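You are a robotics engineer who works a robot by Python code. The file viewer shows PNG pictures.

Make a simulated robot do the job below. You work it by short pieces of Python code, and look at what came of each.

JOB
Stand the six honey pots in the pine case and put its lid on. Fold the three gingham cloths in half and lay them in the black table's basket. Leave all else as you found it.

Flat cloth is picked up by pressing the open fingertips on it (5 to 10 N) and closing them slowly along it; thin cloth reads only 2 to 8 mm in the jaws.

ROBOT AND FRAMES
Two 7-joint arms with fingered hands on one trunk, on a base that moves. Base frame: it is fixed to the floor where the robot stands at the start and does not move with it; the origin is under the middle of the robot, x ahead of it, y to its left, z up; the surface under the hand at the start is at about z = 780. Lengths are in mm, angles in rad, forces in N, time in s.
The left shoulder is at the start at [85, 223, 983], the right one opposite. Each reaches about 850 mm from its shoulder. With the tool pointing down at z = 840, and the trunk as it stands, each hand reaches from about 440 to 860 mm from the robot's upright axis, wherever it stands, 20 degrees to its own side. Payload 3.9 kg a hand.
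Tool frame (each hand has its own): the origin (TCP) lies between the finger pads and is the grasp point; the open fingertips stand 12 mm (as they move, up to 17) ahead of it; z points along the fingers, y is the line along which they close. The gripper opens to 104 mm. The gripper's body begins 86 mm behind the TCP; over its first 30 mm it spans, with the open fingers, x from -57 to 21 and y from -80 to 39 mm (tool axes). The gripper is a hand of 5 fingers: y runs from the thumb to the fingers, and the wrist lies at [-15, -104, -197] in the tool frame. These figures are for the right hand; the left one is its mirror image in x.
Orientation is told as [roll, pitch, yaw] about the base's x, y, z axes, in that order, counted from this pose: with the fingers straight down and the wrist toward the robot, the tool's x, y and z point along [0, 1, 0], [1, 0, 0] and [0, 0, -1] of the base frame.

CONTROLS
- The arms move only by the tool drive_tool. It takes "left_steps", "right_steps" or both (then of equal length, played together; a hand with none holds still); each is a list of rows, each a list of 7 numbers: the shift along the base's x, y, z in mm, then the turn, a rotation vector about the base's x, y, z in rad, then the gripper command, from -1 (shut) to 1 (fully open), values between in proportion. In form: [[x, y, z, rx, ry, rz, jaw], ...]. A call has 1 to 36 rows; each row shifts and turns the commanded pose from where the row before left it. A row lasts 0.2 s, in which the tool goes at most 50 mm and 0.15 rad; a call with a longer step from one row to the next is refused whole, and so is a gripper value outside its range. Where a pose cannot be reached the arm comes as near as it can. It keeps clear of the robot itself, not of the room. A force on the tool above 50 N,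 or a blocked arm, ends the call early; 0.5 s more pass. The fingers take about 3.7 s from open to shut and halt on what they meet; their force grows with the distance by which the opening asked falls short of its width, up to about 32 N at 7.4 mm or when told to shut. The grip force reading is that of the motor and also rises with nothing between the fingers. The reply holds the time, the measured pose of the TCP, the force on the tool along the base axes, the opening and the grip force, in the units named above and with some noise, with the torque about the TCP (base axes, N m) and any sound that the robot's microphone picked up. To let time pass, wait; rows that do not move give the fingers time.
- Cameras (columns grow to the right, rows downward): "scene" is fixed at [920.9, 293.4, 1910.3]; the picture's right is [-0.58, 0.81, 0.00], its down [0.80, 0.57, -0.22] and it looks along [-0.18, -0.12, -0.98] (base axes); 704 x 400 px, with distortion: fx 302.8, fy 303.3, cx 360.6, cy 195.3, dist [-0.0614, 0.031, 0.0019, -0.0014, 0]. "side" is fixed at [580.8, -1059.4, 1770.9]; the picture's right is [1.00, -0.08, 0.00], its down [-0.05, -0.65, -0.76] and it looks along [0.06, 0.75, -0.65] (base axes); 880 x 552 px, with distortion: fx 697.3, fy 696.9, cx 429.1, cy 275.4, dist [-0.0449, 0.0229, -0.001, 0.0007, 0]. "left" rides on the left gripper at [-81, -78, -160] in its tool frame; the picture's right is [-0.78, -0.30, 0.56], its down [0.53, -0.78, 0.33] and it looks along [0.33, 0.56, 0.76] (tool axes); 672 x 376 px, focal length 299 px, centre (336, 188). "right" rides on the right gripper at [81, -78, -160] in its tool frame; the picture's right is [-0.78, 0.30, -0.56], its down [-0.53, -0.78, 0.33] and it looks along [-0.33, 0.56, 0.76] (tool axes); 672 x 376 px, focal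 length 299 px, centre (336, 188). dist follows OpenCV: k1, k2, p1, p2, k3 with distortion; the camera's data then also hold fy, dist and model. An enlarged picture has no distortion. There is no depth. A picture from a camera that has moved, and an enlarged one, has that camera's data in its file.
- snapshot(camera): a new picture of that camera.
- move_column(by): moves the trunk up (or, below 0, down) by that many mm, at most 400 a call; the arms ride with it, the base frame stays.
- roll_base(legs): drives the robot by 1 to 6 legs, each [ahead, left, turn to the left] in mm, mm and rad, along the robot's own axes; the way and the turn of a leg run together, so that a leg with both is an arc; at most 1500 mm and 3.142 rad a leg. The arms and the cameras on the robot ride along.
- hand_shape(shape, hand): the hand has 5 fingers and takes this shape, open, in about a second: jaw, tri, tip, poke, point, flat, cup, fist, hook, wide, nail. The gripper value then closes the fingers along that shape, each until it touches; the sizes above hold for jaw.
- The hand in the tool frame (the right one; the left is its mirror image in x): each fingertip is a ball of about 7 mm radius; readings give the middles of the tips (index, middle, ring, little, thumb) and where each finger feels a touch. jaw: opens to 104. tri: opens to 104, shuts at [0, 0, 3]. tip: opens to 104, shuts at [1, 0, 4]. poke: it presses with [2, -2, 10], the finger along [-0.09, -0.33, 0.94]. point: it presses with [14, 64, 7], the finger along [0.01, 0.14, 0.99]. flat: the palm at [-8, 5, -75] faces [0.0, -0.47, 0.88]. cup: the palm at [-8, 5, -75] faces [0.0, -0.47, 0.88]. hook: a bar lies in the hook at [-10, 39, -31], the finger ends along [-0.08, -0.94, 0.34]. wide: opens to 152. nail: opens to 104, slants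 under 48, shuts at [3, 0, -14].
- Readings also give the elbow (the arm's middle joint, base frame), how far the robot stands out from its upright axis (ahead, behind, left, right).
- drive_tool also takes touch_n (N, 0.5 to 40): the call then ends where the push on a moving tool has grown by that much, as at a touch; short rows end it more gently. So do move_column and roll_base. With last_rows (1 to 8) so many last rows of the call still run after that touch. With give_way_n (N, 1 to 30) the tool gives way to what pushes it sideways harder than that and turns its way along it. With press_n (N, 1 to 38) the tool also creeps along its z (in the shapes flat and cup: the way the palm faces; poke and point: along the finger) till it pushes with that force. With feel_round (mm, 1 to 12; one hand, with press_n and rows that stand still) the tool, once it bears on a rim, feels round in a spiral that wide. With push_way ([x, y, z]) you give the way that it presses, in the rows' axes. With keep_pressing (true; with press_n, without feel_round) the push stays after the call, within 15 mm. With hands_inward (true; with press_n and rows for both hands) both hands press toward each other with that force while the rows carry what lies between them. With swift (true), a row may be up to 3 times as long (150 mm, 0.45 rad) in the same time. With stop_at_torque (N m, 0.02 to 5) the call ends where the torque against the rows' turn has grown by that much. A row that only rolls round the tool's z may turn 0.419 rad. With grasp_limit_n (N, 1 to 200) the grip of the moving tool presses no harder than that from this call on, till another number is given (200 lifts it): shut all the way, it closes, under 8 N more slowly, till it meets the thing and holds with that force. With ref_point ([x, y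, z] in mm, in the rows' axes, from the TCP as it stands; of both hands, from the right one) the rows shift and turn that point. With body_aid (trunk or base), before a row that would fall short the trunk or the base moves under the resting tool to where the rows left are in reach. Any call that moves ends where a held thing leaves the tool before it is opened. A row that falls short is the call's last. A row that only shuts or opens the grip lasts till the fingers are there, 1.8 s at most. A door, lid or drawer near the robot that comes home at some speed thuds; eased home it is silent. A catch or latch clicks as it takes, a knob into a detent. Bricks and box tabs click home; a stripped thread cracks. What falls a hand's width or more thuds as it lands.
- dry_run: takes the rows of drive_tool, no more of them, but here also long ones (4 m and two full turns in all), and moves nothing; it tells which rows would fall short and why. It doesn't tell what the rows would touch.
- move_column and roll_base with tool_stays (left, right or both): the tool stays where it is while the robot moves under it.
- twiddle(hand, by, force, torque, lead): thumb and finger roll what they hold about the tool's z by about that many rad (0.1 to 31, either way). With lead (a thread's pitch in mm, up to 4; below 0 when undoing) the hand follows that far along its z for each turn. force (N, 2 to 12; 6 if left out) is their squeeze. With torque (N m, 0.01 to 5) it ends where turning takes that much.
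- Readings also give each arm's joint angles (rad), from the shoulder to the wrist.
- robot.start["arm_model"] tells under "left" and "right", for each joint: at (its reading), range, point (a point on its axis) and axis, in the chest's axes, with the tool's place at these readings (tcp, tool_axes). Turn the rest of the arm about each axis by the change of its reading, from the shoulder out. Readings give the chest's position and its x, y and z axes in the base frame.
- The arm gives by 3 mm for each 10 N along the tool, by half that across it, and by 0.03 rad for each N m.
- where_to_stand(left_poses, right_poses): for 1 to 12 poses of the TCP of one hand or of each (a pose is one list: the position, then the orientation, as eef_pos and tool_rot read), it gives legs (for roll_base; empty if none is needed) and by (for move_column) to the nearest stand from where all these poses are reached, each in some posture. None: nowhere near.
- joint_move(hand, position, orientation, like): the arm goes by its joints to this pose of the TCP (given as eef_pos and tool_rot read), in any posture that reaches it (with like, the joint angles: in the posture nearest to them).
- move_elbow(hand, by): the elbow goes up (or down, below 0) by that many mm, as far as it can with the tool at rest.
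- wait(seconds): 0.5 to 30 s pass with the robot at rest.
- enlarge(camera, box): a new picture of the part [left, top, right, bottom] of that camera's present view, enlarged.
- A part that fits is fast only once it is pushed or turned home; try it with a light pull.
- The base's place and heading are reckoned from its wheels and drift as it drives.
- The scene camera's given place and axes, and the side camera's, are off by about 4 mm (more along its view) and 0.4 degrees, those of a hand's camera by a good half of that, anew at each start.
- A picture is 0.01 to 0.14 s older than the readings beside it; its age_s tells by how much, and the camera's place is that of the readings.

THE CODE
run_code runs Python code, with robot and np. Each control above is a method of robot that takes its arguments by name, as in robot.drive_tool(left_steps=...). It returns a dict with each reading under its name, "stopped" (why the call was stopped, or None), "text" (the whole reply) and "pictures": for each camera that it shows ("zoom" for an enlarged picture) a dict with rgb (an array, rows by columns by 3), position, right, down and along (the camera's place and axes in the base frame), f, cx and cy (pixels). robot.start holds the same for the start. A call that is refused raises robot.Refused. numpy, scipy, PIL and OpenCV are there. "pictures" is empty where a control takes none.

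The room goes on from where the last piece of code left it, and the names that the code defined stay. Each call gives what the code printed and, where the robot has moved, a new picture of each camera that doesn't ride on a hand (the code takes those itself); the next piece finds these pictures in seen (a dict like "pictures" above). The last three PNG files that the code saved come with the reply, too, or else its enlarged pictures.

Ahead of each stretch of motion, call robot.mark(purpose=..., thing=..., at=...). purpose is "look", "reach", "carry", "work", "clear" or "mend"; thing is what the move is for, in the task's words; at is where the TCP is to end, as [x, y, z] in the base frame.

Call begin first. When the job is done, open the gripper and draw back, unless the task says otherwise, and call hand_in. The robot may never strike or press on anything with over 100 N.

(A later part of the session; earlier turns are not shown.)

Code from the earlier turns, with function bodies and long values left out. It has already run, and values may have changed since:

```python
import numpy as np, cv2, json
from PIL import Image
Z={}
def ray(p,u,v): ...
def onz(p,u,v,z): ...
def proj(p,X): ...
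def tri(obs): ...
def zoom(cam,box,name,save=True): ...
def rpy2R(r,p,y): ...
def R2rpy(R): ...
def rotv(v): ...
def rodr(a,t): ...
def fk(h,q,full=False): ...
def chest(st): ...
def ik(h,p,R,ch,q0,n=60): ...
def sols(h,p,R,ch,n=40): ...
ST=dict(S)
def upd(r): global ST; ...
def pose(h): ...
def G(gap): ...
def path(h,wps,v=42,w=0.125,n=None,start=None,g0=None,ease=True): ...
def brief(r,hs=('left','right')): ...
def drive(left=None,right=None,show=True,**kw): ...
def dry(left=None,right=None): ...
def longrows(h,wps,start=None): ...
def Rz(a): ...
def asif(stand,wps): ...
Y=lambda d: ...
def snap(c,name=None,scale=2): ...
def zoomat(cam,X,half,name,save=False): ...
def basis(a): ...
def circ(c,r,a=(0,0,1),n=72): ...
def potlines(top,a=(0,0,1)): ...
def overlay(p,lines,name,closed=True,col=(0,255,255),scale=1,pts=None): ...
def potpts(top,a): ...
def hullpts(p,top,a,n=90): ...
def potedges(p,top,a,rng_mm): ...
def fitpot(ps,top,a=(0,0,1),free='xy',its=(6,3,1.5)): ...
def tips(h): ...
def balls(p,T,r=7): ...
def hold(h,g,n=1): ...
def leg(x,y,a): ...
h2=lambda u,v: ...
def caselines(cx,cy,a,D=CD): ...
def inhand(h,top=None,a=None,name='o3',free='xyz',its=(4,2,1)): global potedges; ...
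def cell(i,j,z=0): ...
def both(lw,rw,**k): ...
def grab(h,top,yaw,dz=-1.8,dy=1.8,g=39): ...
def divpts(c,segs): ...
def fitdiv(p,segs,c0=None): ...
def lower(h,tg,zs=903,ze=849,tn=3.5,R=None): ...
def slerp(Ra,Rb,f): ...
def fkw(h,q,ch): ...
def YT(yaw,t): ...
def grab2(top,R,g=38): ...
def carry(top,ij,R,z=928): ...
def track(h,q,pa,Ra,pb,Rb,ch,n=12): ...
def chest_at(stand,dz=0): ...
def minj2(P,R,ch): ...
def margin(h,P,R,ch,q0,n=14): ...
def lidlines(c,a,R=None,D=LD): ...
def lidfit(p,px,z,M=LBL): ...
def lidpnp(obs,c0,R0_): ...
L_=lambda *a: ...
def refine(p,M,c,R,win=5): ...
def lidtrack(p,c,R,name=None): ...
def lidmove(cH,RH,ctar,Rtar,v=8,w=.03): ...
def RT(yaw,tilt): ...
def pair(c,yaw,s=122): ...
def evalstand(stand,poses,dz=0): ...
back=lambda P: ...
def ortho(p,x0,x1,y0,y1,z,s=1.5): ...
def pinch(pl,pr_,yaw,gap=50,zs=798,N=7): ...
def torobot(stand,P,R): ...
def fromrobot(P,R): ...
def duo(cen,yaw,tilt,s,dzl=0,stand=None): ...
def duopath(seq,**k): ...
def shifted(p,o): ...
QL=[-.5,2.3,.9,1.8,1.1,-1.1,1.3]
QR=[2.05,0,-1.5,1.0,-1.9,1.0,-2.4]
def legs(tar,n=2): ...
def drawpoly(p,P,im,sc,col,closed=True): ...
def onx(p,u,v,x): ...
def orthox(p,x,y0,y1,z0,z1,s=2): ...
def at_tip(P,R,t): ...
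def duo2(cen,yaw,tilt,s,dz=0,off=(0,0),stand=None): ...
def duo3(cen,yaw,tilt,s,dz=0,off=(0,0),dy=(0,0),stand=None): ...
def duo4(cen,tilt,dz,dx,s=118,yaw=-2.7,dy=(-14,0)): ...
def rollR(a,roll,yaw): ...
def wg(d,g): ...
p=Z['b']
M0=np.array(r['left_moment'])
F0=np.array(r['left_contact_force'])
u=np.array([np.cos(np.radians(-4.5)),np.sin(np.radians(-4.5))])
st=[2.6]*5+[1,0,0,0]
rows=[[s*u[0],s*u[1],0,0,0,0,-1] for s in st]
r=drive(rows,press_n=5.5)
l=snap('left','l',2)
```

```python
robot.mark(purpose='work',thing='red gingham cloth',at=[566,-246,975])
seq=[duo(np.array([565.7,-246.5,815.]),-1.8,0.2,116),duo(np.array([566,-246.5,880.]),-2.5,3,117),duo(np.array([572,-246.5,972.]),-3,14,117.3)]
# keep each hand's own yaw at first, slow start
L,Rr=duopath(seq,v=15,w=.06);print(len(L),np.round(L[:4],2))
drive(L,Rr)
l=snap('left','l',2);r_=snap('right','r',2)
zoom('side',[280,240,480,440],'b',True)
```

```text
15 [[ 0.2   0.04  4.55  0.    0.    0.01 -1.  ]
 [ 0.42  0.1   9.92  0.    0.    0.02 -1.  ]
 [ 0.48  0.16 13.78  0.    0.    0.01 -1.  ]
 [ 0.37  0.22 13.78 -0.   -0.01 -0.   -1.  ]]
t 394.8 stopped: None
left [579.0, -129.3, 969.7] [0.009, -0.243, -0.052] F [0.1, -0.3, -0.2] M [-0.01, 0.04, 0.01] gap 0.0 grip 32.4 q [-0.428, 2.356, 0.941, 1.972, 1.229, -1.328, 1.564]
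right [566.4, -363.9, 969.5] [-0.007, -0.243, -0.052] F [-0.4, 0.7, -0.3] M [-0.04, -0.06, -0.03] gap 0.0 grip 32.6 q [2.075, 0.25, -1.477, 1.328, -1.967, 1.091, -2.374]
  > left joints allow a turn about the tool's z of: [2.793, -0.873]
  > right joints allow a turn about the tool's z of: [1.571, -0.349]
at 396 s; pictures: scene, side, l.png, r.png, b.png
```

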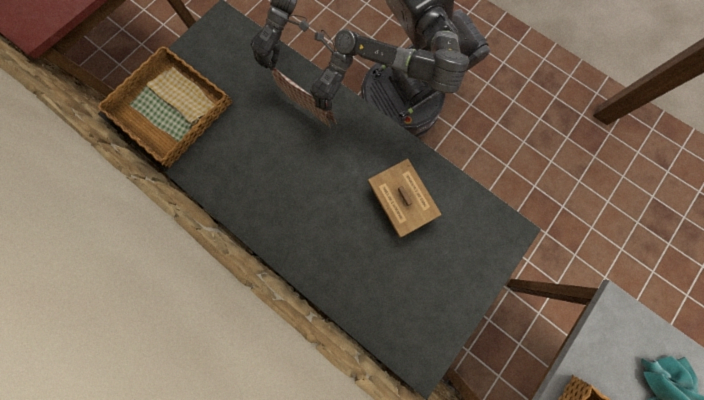

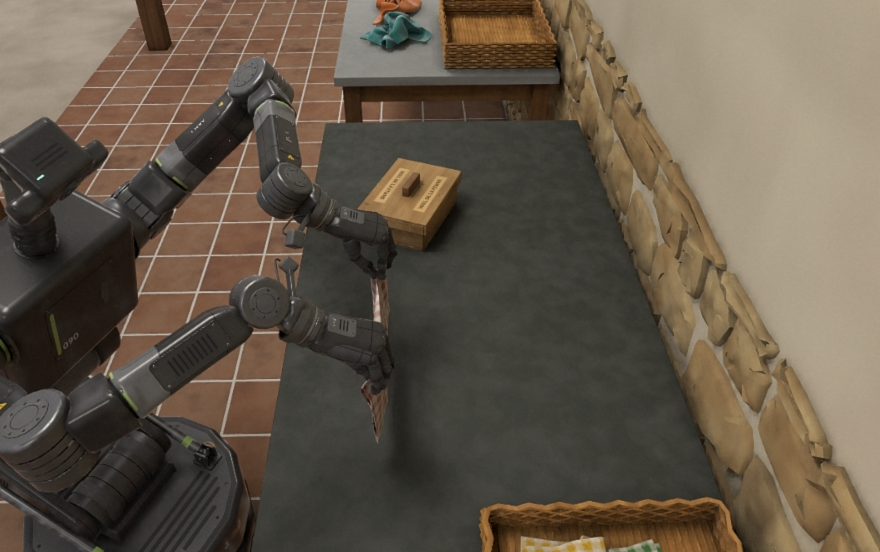

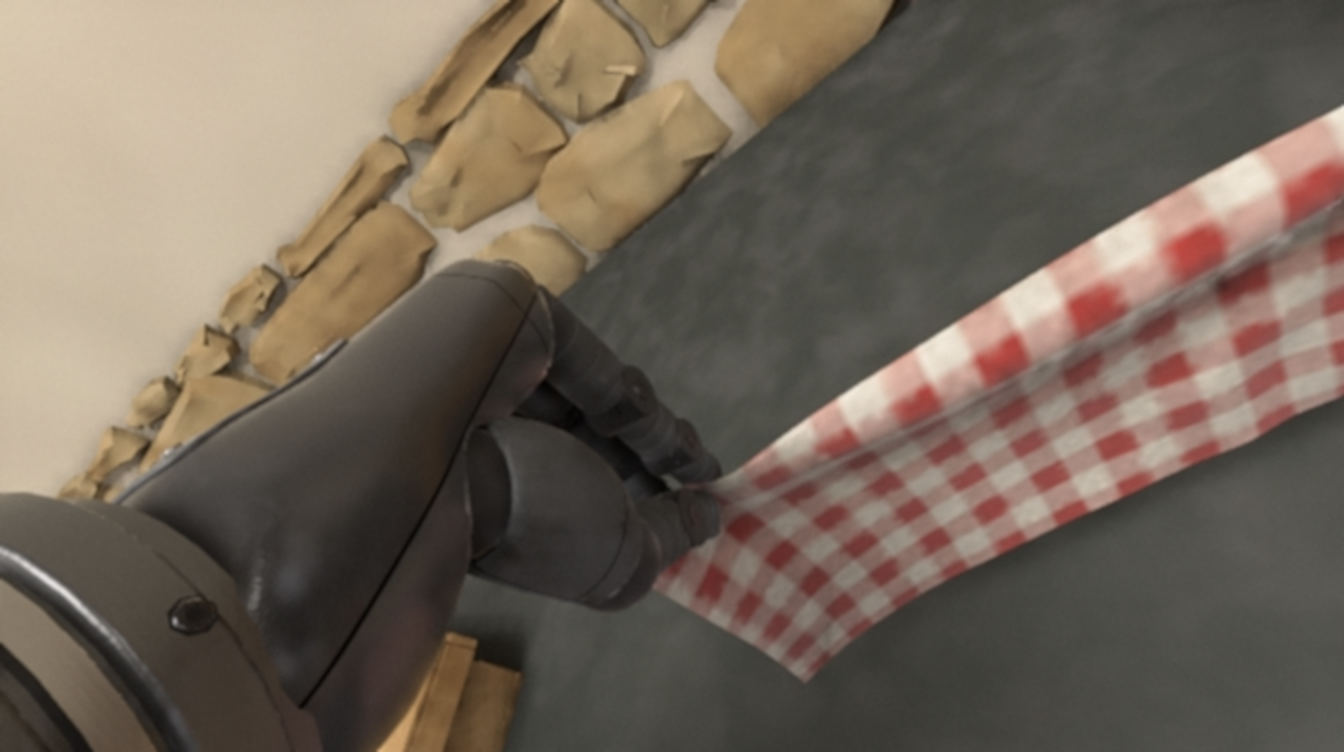

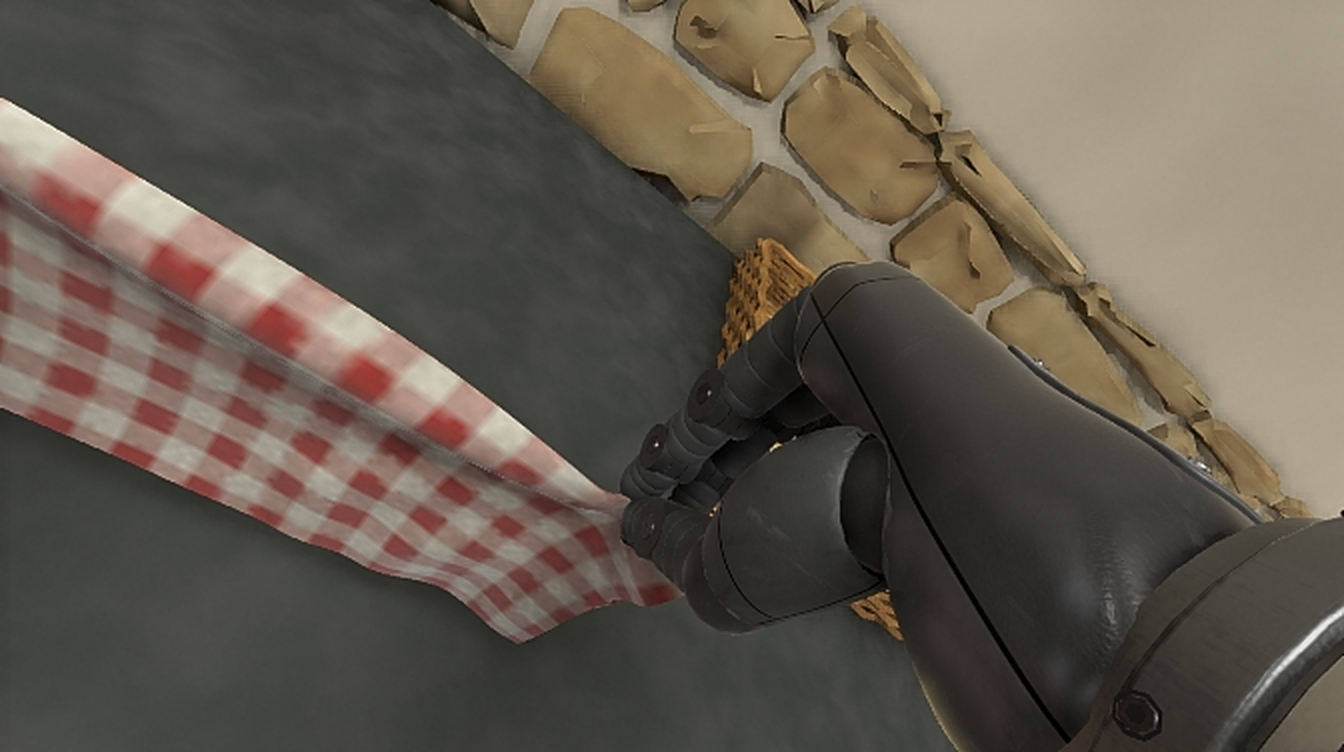

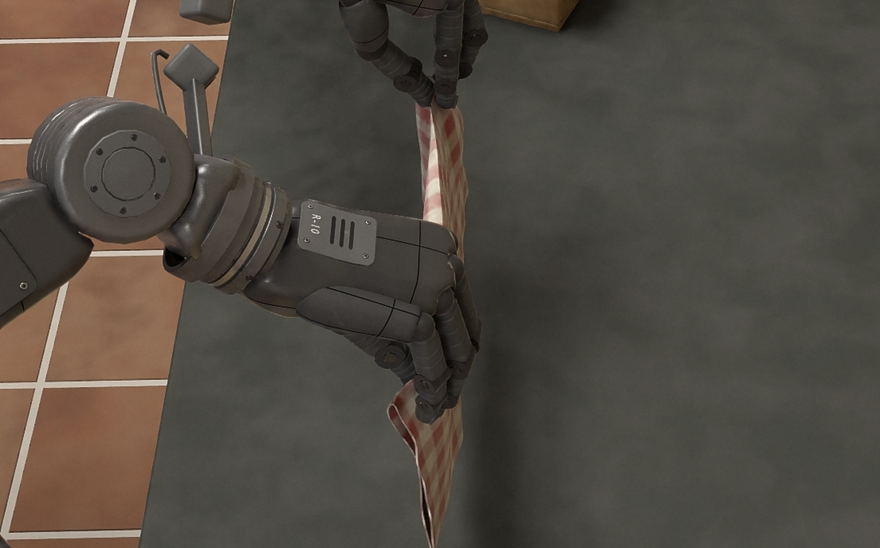

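```python
zoom('scene',[258,55,352,135],'b',True)
zoom('side',[345,370,415,450],'d',True)
Image.fromarray(orthox(Z['b'],575,-430,-60,820,1010)).save('o.png')
print(QL,QR)
print(ST['chest position'],ST['trunk travel left (down, up)'])
P=[((1025,-729,925),-3,35),((1015,-729,925),-3,40),((960,-726,880),-3,32),((905,-724,820),-3,24)]
for st in [(222,-565,-.48),(222,-590,-.4),(222,-620,-.3),(222,-650,-.2)]:
    print(st,evalstand(st,P))
```

```text
[-0.5, 2.3, 0.9, 1.8, 1.1, -1.1, 1.3] [2.05, 0, -1.5, 1.0, -1.9, 1.0, -2.4]
[-13.5, -112.6, 1003.8] [-120.0, 272.0]
(222, -565, -0.48) [(0.23, 2.33, 1.6, 0.15, 0.31), (0.25, 2.31, 1.68, 0.31, 0.65), (0.27, 2.28, 1.85, 0.48, 1.03), (0.26, 2.3, 1.99, 0.5, 1.27)]
(222, -590, -0.4) [(0.18, 2.37, 1.56, 0.36, 0.67), (0.19, 2.37, 1.65, 0.37, 0.86), (0.23, 2.33, 1.82, 0.42, 1.17), (0.22, 2.35, 1.96, 0.44, 1.39)]
(222, -620, -0.3) [(0.11, 2.45, 1.5, 0.51, 0.91), (0.13, 2.43, 1.59, 0.27, 1.06), (0.16, 2.4, 1.77, 0.35, 1.32), (0.18, 2.38, 1.92, 0.38, 1.51)]
(222, -650, -0.2) [(-1, 2.54, 1.43, 0.47, 1.08), (0.05, 2.51, 1.53, 0.23, 1.21), (0.1, 2.45, 1.72, 0.32, 1.44), (0.12, 2.44, 1.87, 0.35, 1.62)]
at 396 s; pictures: b.png, d.png, o.png
```

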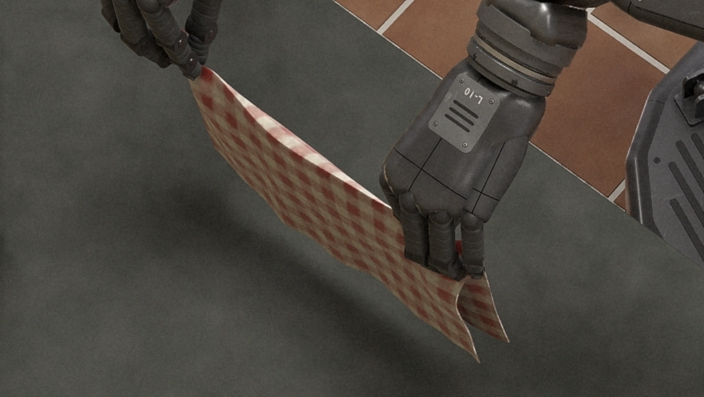

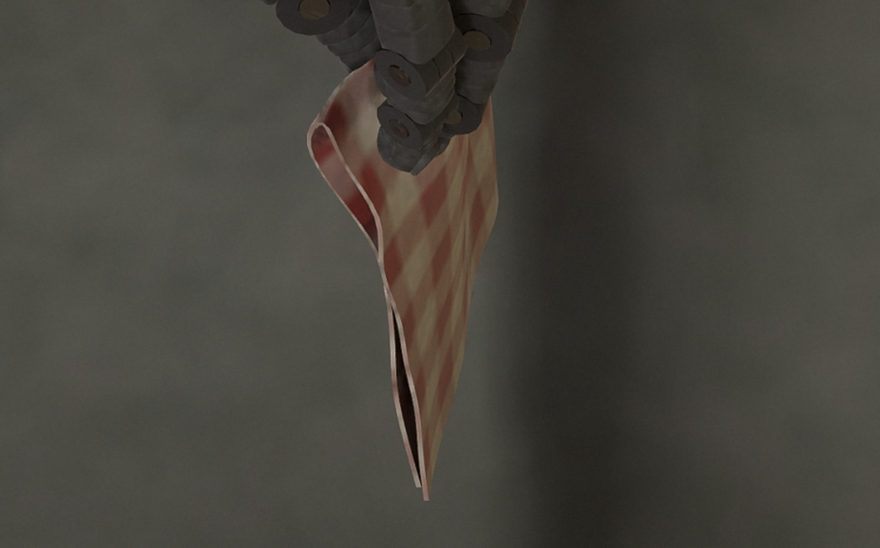

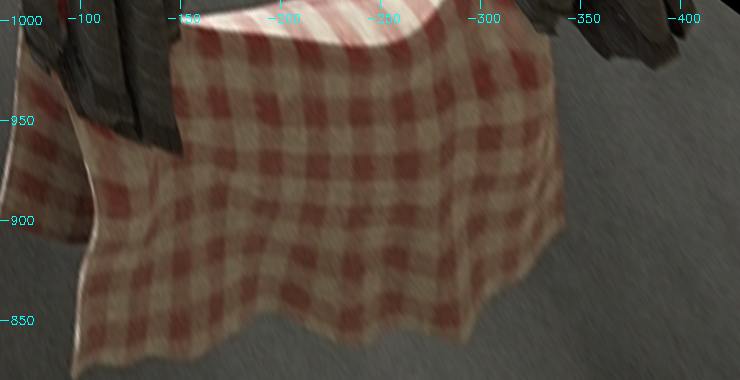

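```python
S2=(215,-585,-0.41)
robot.mark(purpose='carry',thing='red gingham cloth',at=[1000,-729,1000])
L,Rr=duopath([duo(np.array([1000,-728,1000.]),-3,34,117.4,stand=S2)],v=22,w=.06);print(len(L))
r=robot.dry_run(left_steps=L,right_steps=Rr);print(r['text'][:200])
if r['text'].startswith('every row'):
    drive(L,Rr)
    r=upd(robot.roll_base(legs=[leg(*S2)]));brief(r);print(ST['robot x, y, heading'])
    l=snap('left','l',2);r_=snap('right','r',2)
    zoom('scene',[70,60,240,185],'b',True)
```

```text
10
every row is in reach
left fingertips at the last pose, as now bent (base frame): [[733.0, -174.0, 997.0], [732.0, -156.0, 996.0], [734.0, -140.0, 998.0], [731.0, -124.0, 1010.0], [723.0, -167.0, 992.
t 399.4 stopped: None
left [731.2, -167.9, 999.1] [-0.005, -0.59, -0.12] F [-0.3, -0.5, 0.0] M [-0.03, 0.03, -0.02] gap 0.0 grip 32.1 q [-0.682, 2.436, 0.988, 1.585, 0.771, -1.051, 1.541]
right [702.8, -402.2, 1000.1] [0.002, -0.593, -0.12] F [-0.2, 0.9, 0.1] M [-0.01, 0.01, -0.01] gap 0.0 grip 32.3 q [2.002, -0.007, -1.485, 0.744, -2.176, 0.646, -2.449]
  > left joints allow a turn about the tool's z of: [0.698, -0.524]
  > right joints allow a turn about the tool's z of: [0.698, -0.175]
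t 403.4 stopped: None
left [1015.5, -621.3, 999.5] [-0.005, -0.593, -0.056] F [-0.1, -0.7, 0.1] M [0.0, 0.06, 0.0] gap 0.0 grip 32.2 q [-0.675, 2.431, 0.988, 1.597, 0.766, -1.056, 1.546]
right [1002.3, -856.9, 1000.2] [0.002, -0.592, -0.056] F [0.0, 0.9, 0.0] M [-0.03, 0.01, -0.02] gap 0.0 grip 32.4 q [2.005, 0.002, -1.487, 0.763, -2.187, 0.653, -2.433]
[223.5, -596.3, -0.415]
at 404 s; pictures: scene, side, l.png, r.png, b.png
```

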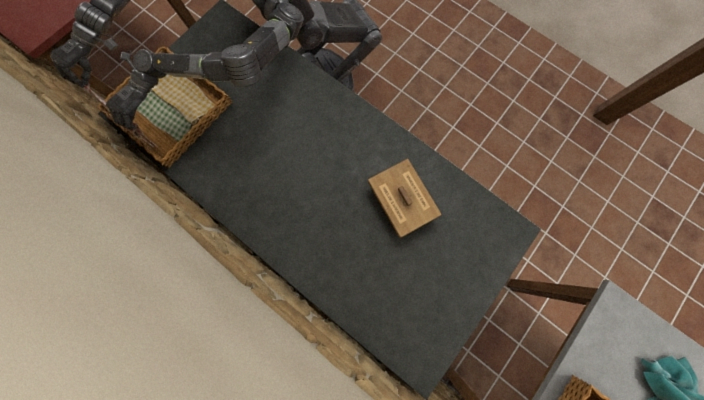

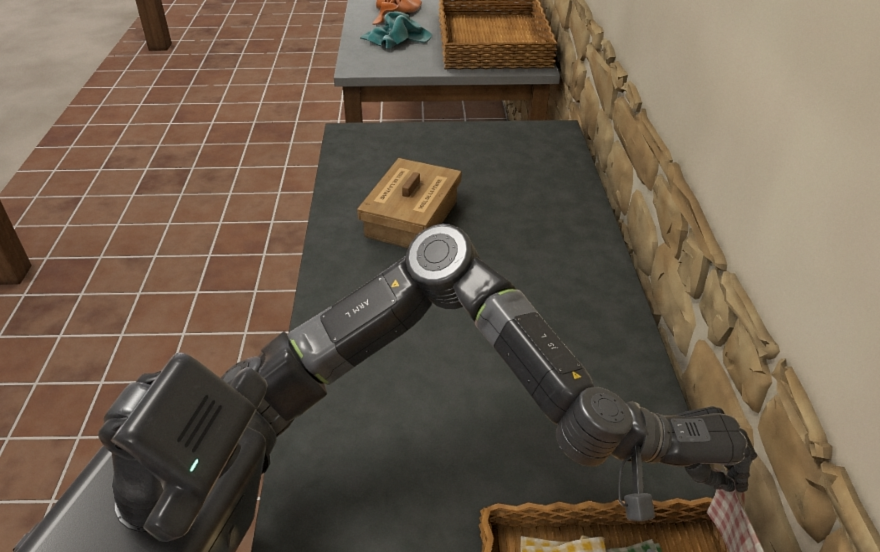

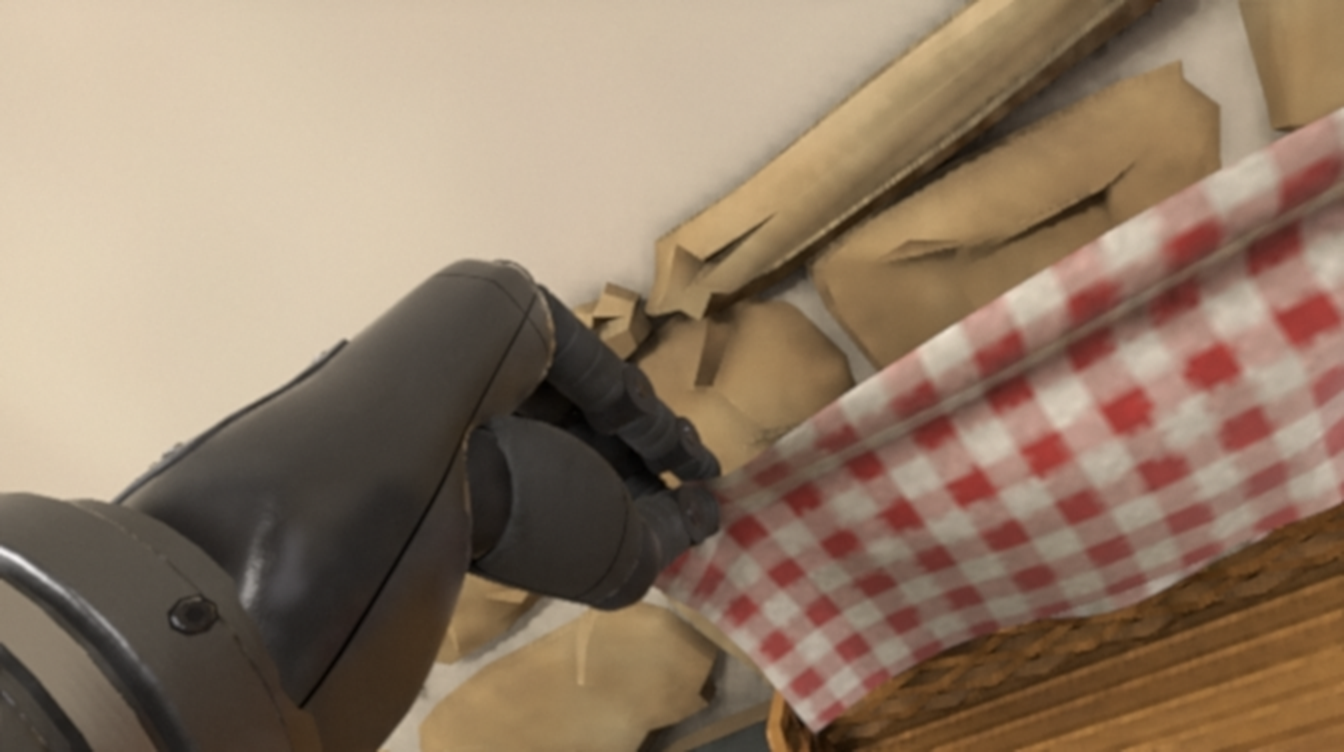

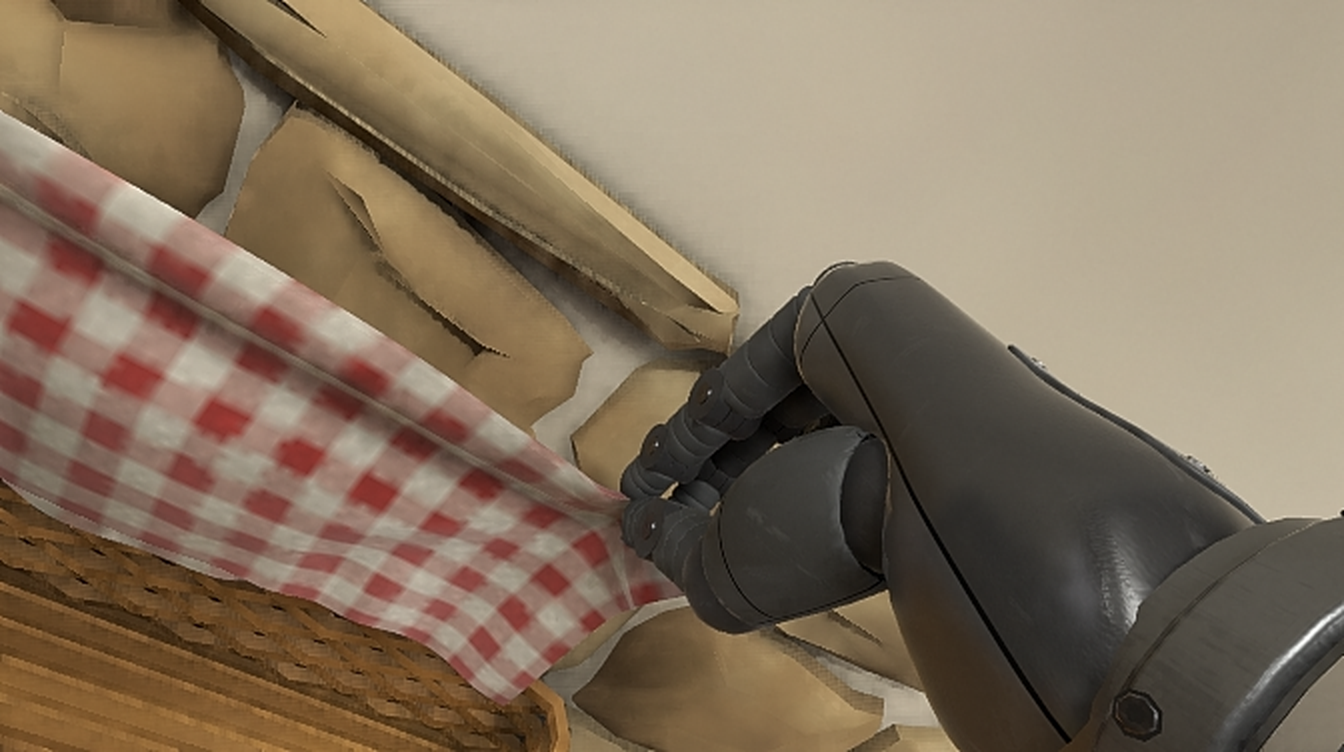

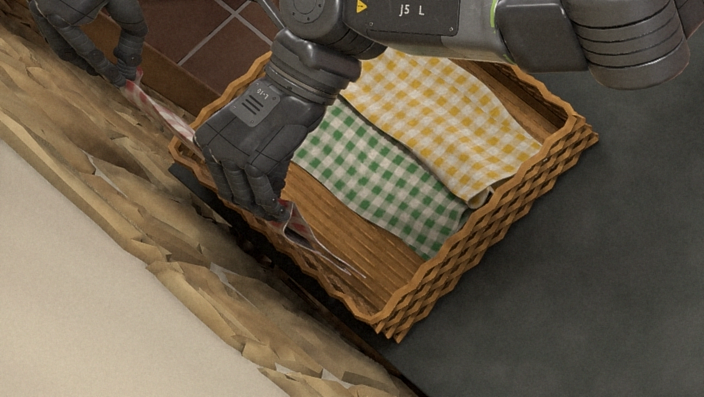

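```python
zoom('scene',[120,110,180,160],'d',True)
zoom('side',[680,450,800,552],'e',True)
print('rim via L cam',[onz(l,u/2,v/2,833).round() for u,v in [(775,705),(770,745)]])
print('rim via R cam',[onz(r_,u/2,v/2,833).round() for u,v in [(545,685),(567,735)]])
print('floor edge L',[onz(l,u/2,v/2,788).round() for u,v in [(900,735),(1100,668),(1340,575)]])
print('floor edge R',[onz(r_,u/2,v/2,788).round() for u,v in [(5,555),(200,650),(400,740)]])
for z in (865,875):
  print(z,'edge L',[onz(l,u/2,v/2,z).round() for u,v in [(815,732),(900,675),(1000,630),(1150,595),(1340,505)]])
  print(z,'edge R',[onz(r_,u/2,v/2,z).round() for u,v in [(5,482),(150,553),(330,605),(420,643),(503,704)]])
Image.fromarray(ortho(Z['b'],720,1090,-920,-500,833,s=2.0)).save('o.png')
```

```text
rim via L cam [array([1067., -552.,  833.]), array([1048., -546.,  833.])]
rim via R cam [array([1053., -918.,  833.]), array([1031., -933.,  833.])]
floor edge L [array([1057., -596.,  788.]), array([1049., -695.,  788.]), array([1045., -790.,  788.])]
floor edge R [array([1060., -688.,  788.]), array([1046., -769.,  788.]), array([1034., -867.,  788.])]
865 edge L [array([1021., -587.,  865.]), array([1028., -629.,  865.]), array([1027., -672.,  865.]), array([1015., -722.,  865.]), array([1017., -783.,  865.])]
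865 edge R [array([1030., -692.,  865.]), array([1024., -738.,  865.]), array([1029., -800.,  865.]), array([1027., -838.,  865.]), array([1013., -880.,  865.])]
875 edge L [array([1014., -591.,  875.]), array([1020., -632.,  875.]), array([1020., -673.,  875.]), array([1008., -720.,  875.]), array([1009., -779.,  875.])]
875 edge R [array([1023., -695.,  875.]), array([1016., -740.,  875.]), array([1021., -798.,  875.]), array([1019., -835.,  875.]), array([1006., -875.,  875.])]
at 406 s; pictures: d.png, e.png, o.png
```

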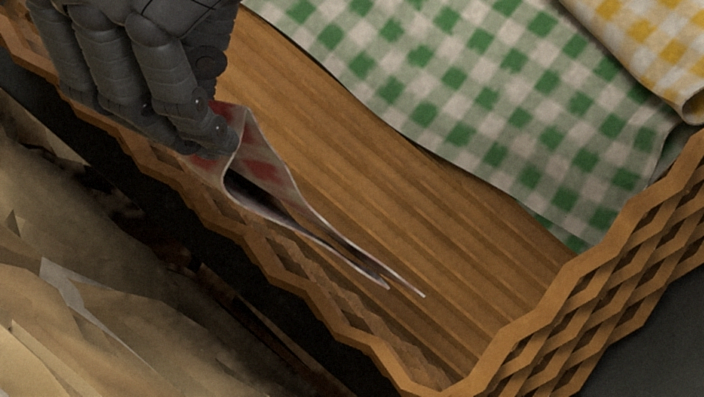

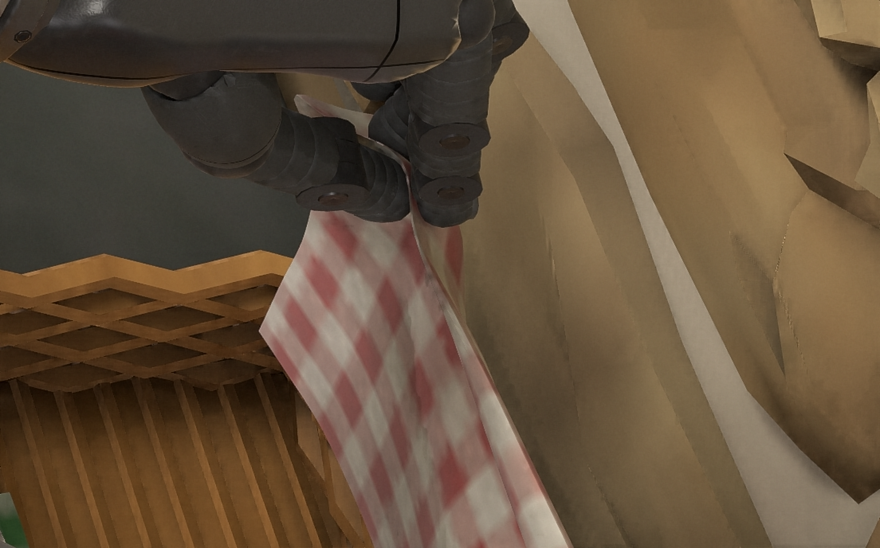

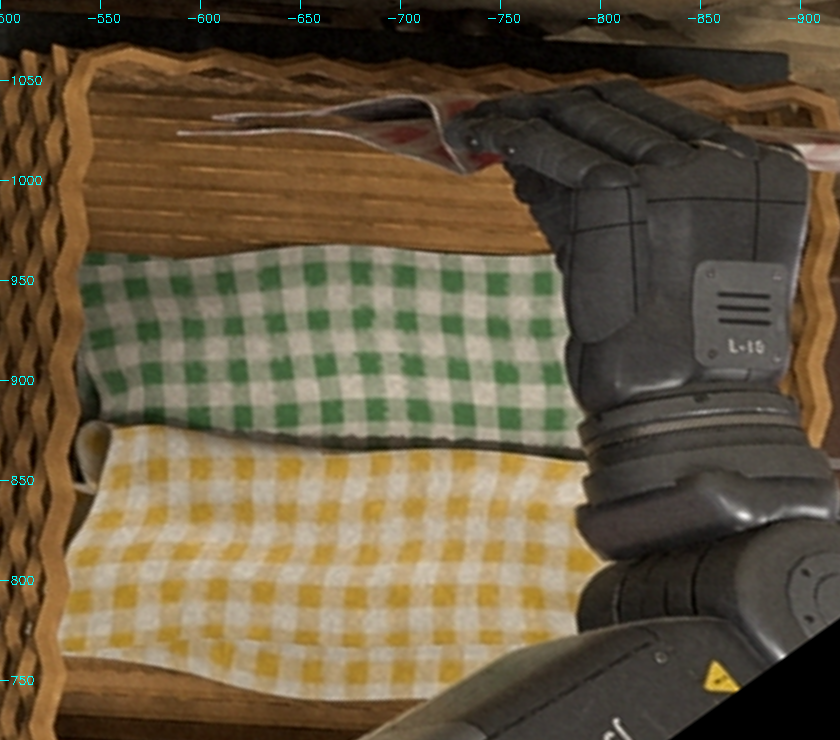

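```python
robot.mark(purpose='carry',thing='red gingham cloth',at=[909,-731,838])
seq=[duo(np.array([1003,-737,965.]),-3.2,35,117.5),duo(np.array([1001,-736,932.]),-3.2,36,117.5),duo(np.array([992,-735.5,920.]),-3.2,36,117.5),duo(np.array([976,-734.6,909.]),-3.2,35,117.5),duo(np.array([952,-733.3,890.]),-3.2,34,117.5)]
L,Rr=duopath(seq,v=11,w=.05);print(len(L))
r=robot.dry_run(left_steps=L,right_steps=Rr);print(r['text'][:200])
if r['text'].startswith('every row'):
    drive(L,Rr)
    zoom('scene',[105,95,190,165],'b',True)
    l=snap('left','l',2);r_=snap('right','r',2)
```

```text
15
every row is in reach
left fingertips at the last pose, as now bent (base frame): [[961.0, -622.0, 888.0], [958.0, -604.0, 886.0], [959.0, -588.0, 888.0], [955.0, -573.0, 901.0], [951.0, -616.0, 882.0
t 409.7 stopped: None
left [958.6, -615.7, 889.8] [-0.002, -0.595, -0.058] F [-0.2, -0.4, 0.0] M [0.0, 0.02, 0.0] gap 0.0 grip 32.3 q [-0.805, 2.363, 0.915, 1.894, 0.487, -1.218, 1.859]
right [945.0, -850.8, 889.4] [0.0, -0.599, -0.056] F [-0.2, 0.4, 0.3] M [-0.01, 0.03, 0.02] gap 0.0 grip 31.7 q [1.817, 0.229, -1.538, 1.269, -2.656, 0.75, -1.974]
  > left joints allow a turn about the tool's z of: [1.222, -0.873]
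  > right joints allow a turn about the tool's z of: [1.571, -0.349]
at 410 s; pictures: scene, side, b.png, l.png, r.png
```

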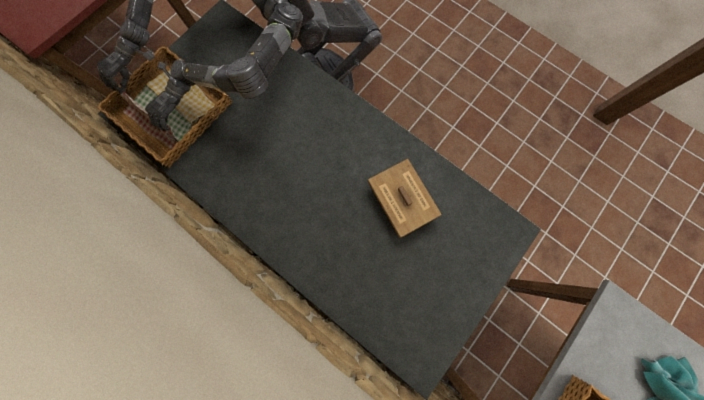

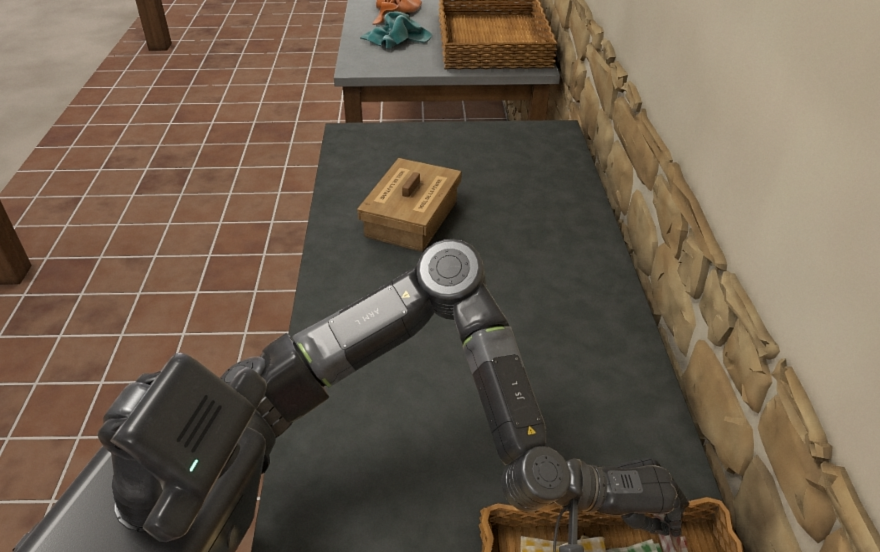

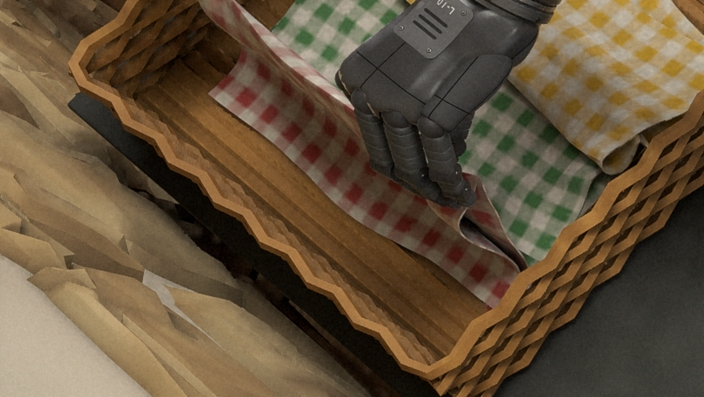

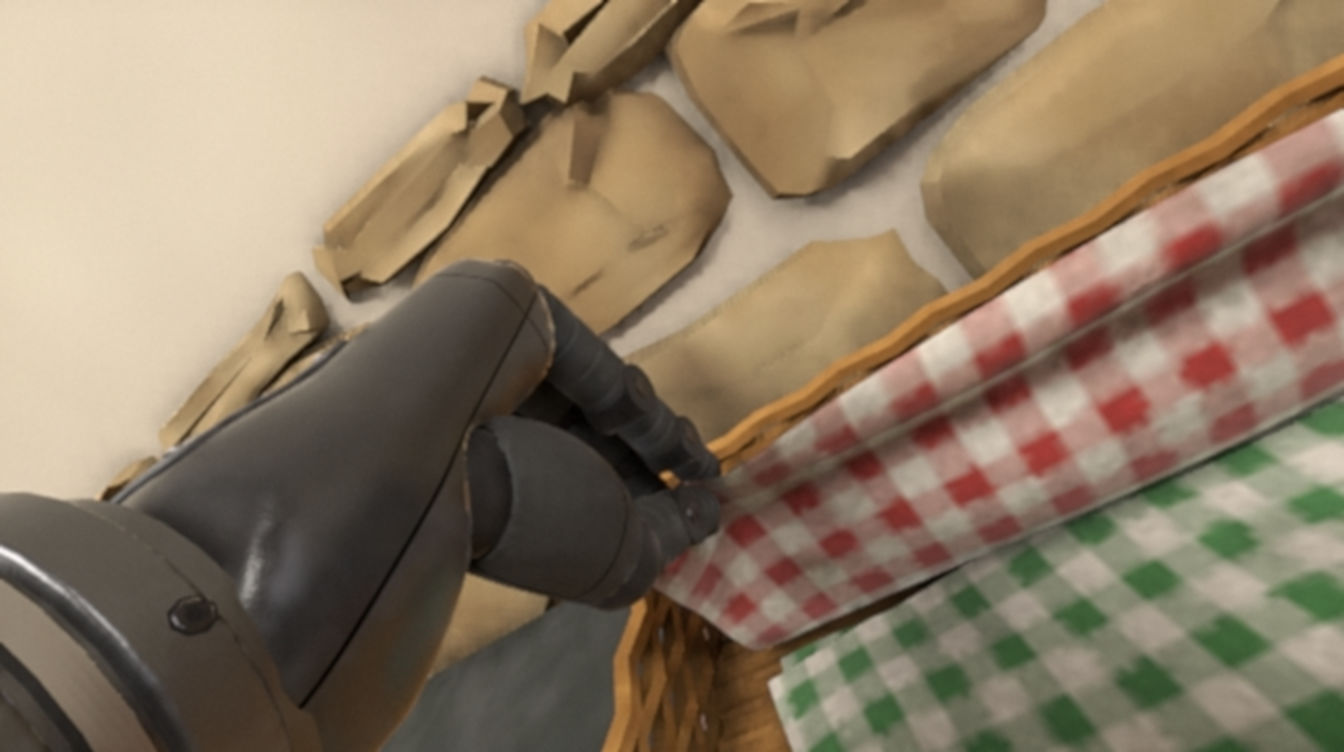

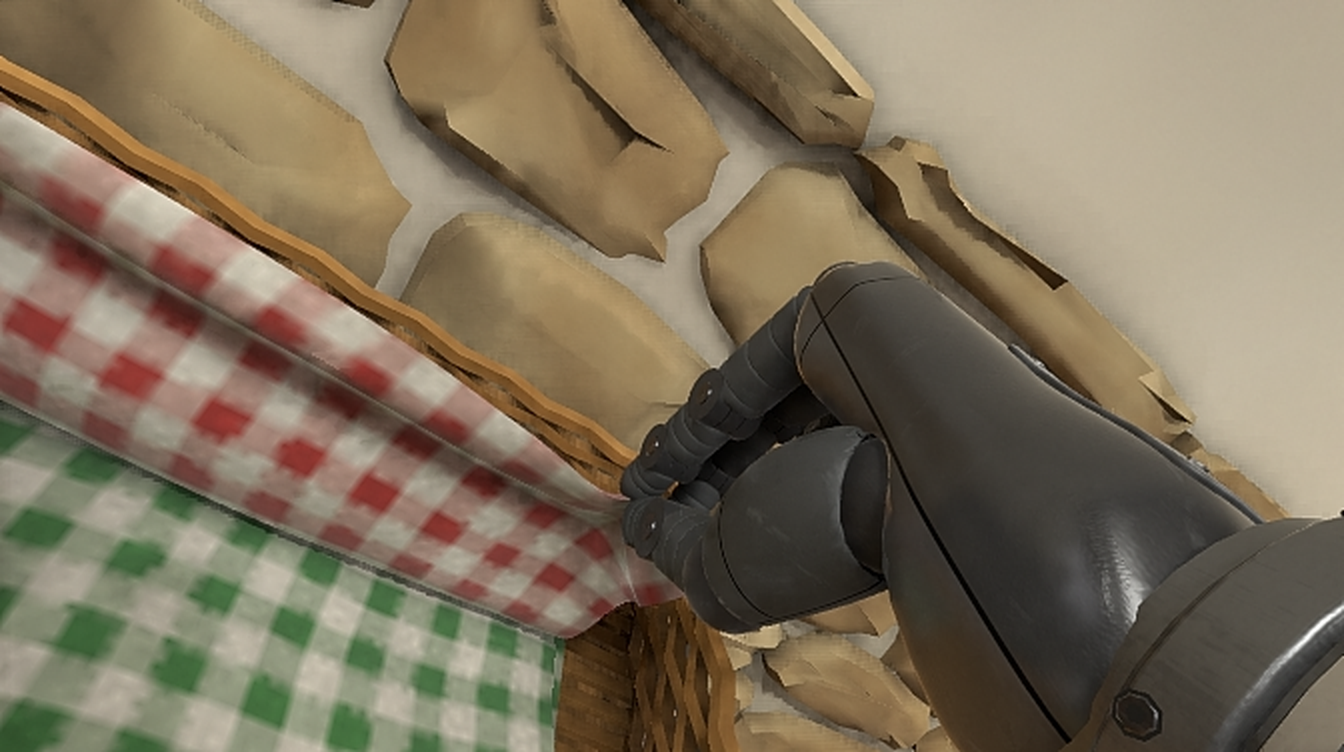

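```python
Image.fromarray(ortho(Z['b'],820,1080,-920,-520,792,s=2.4)).save('o.png')
zoom('scene',[145,128,180,156],'d',True)
```

```text
at 410 s; pictures: o.png, d.png
```

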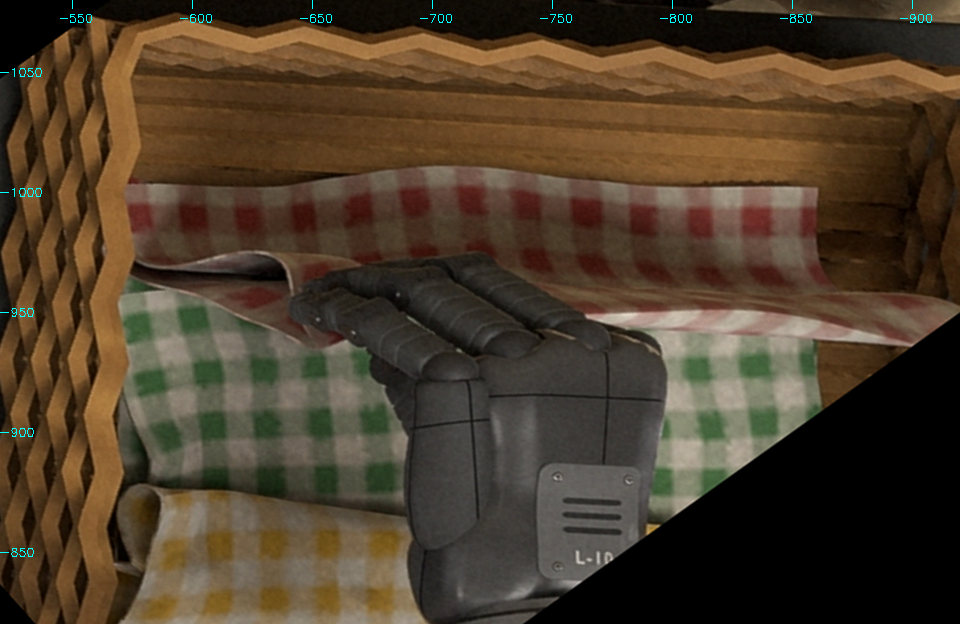

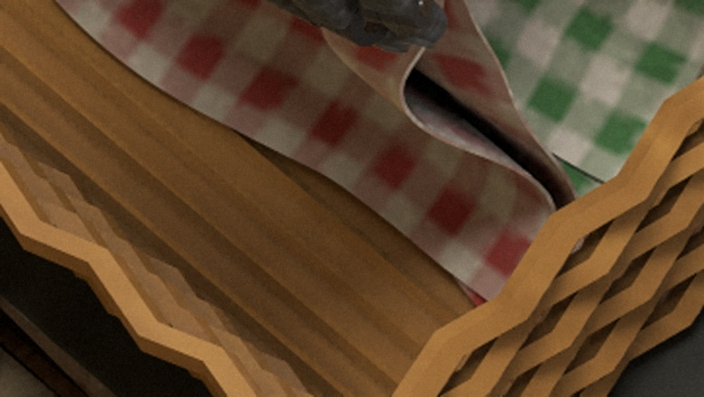

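```python
seq=[duo(np.array([927,-732,865.]),-3.0,31,117.4),duo(np.array([903,-730.5,837.]),-2.8,26,117)]
L,Rr=duopath(seq,v=11,w=.05);print(len(L))
drive(L,Rr)
robot.mark(purpose='clear',thing='red gingham cloth',at=[860,-728,960])
dx=[-2.5,-2.5,-2.5,-2,-1.5,-1,0,0];dz=[0,0,1,2,3,3,1,0]
rows=[[dx[i],-dx[i]*.05,dz[i],0,0,0,G(min(36,6*(i+1)))] for i in range(8)]
drive(rows,rows)
zoom('scene',[105,85,200,165],'b',True)
l=snap('left','l',2);r_=snap('right','r',2)
```

```text
9
t 412.0 stopped: None
left [908.0, -614.0, 837.2] [0.003, -0.454, -0.045] F [-0.1, -0.4, 0.0] M [0.02, 0.01, 0.04] gap 0.0 grip 32.2 q [-0.845, 2.363, 0.904, 2.011, 0.569, -1.29, 1.911]
right [897.2, -846.9, 837.4] [0.0, -0.452, -0.047] F [0.0, 0.1, 0.0] M [-0.01, -0.02, 0.02] gap 0.0 grip 32.6 q [1.791, 0.305, -1.58, 1.433, -2.566, 0.85, -1.986]
  > left joints allow a turn about the tool's z of: [1.222, -0.873]
  > right joints allow a turn about the tool's z of: [1.745, -0.524]
t 413.8 stopped: None
left [896.1, -613.0, 847.2] [0.003, -0.454, -0.045] F [0.0, 0.2, -0.1] M [-0.02, 0.01, -0.01] gap 33.2 grip 0.1 q [-0.815, 2.354, 0.909, 2.056, 0.592, -1.323, 1.908]
right [885.4, -846.7, 846.6] [0.0, -0.452, -0.047] F [0.2, -0.1, 0.1] M [0.0, 0.01, 0.02] gap 35.5 grip 0.0 q [1.805, 0.335, -1.574, 1.496, -2.559, 0.885, -1.976]
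  > left joints allow a turn about the tool's z of: [1.222, -1.047]
  > right joints allow a turn about the tool's z of: [1.92, -0.524]
at 414 s; pictures: scene, side, b.png, l.png, r.png
```

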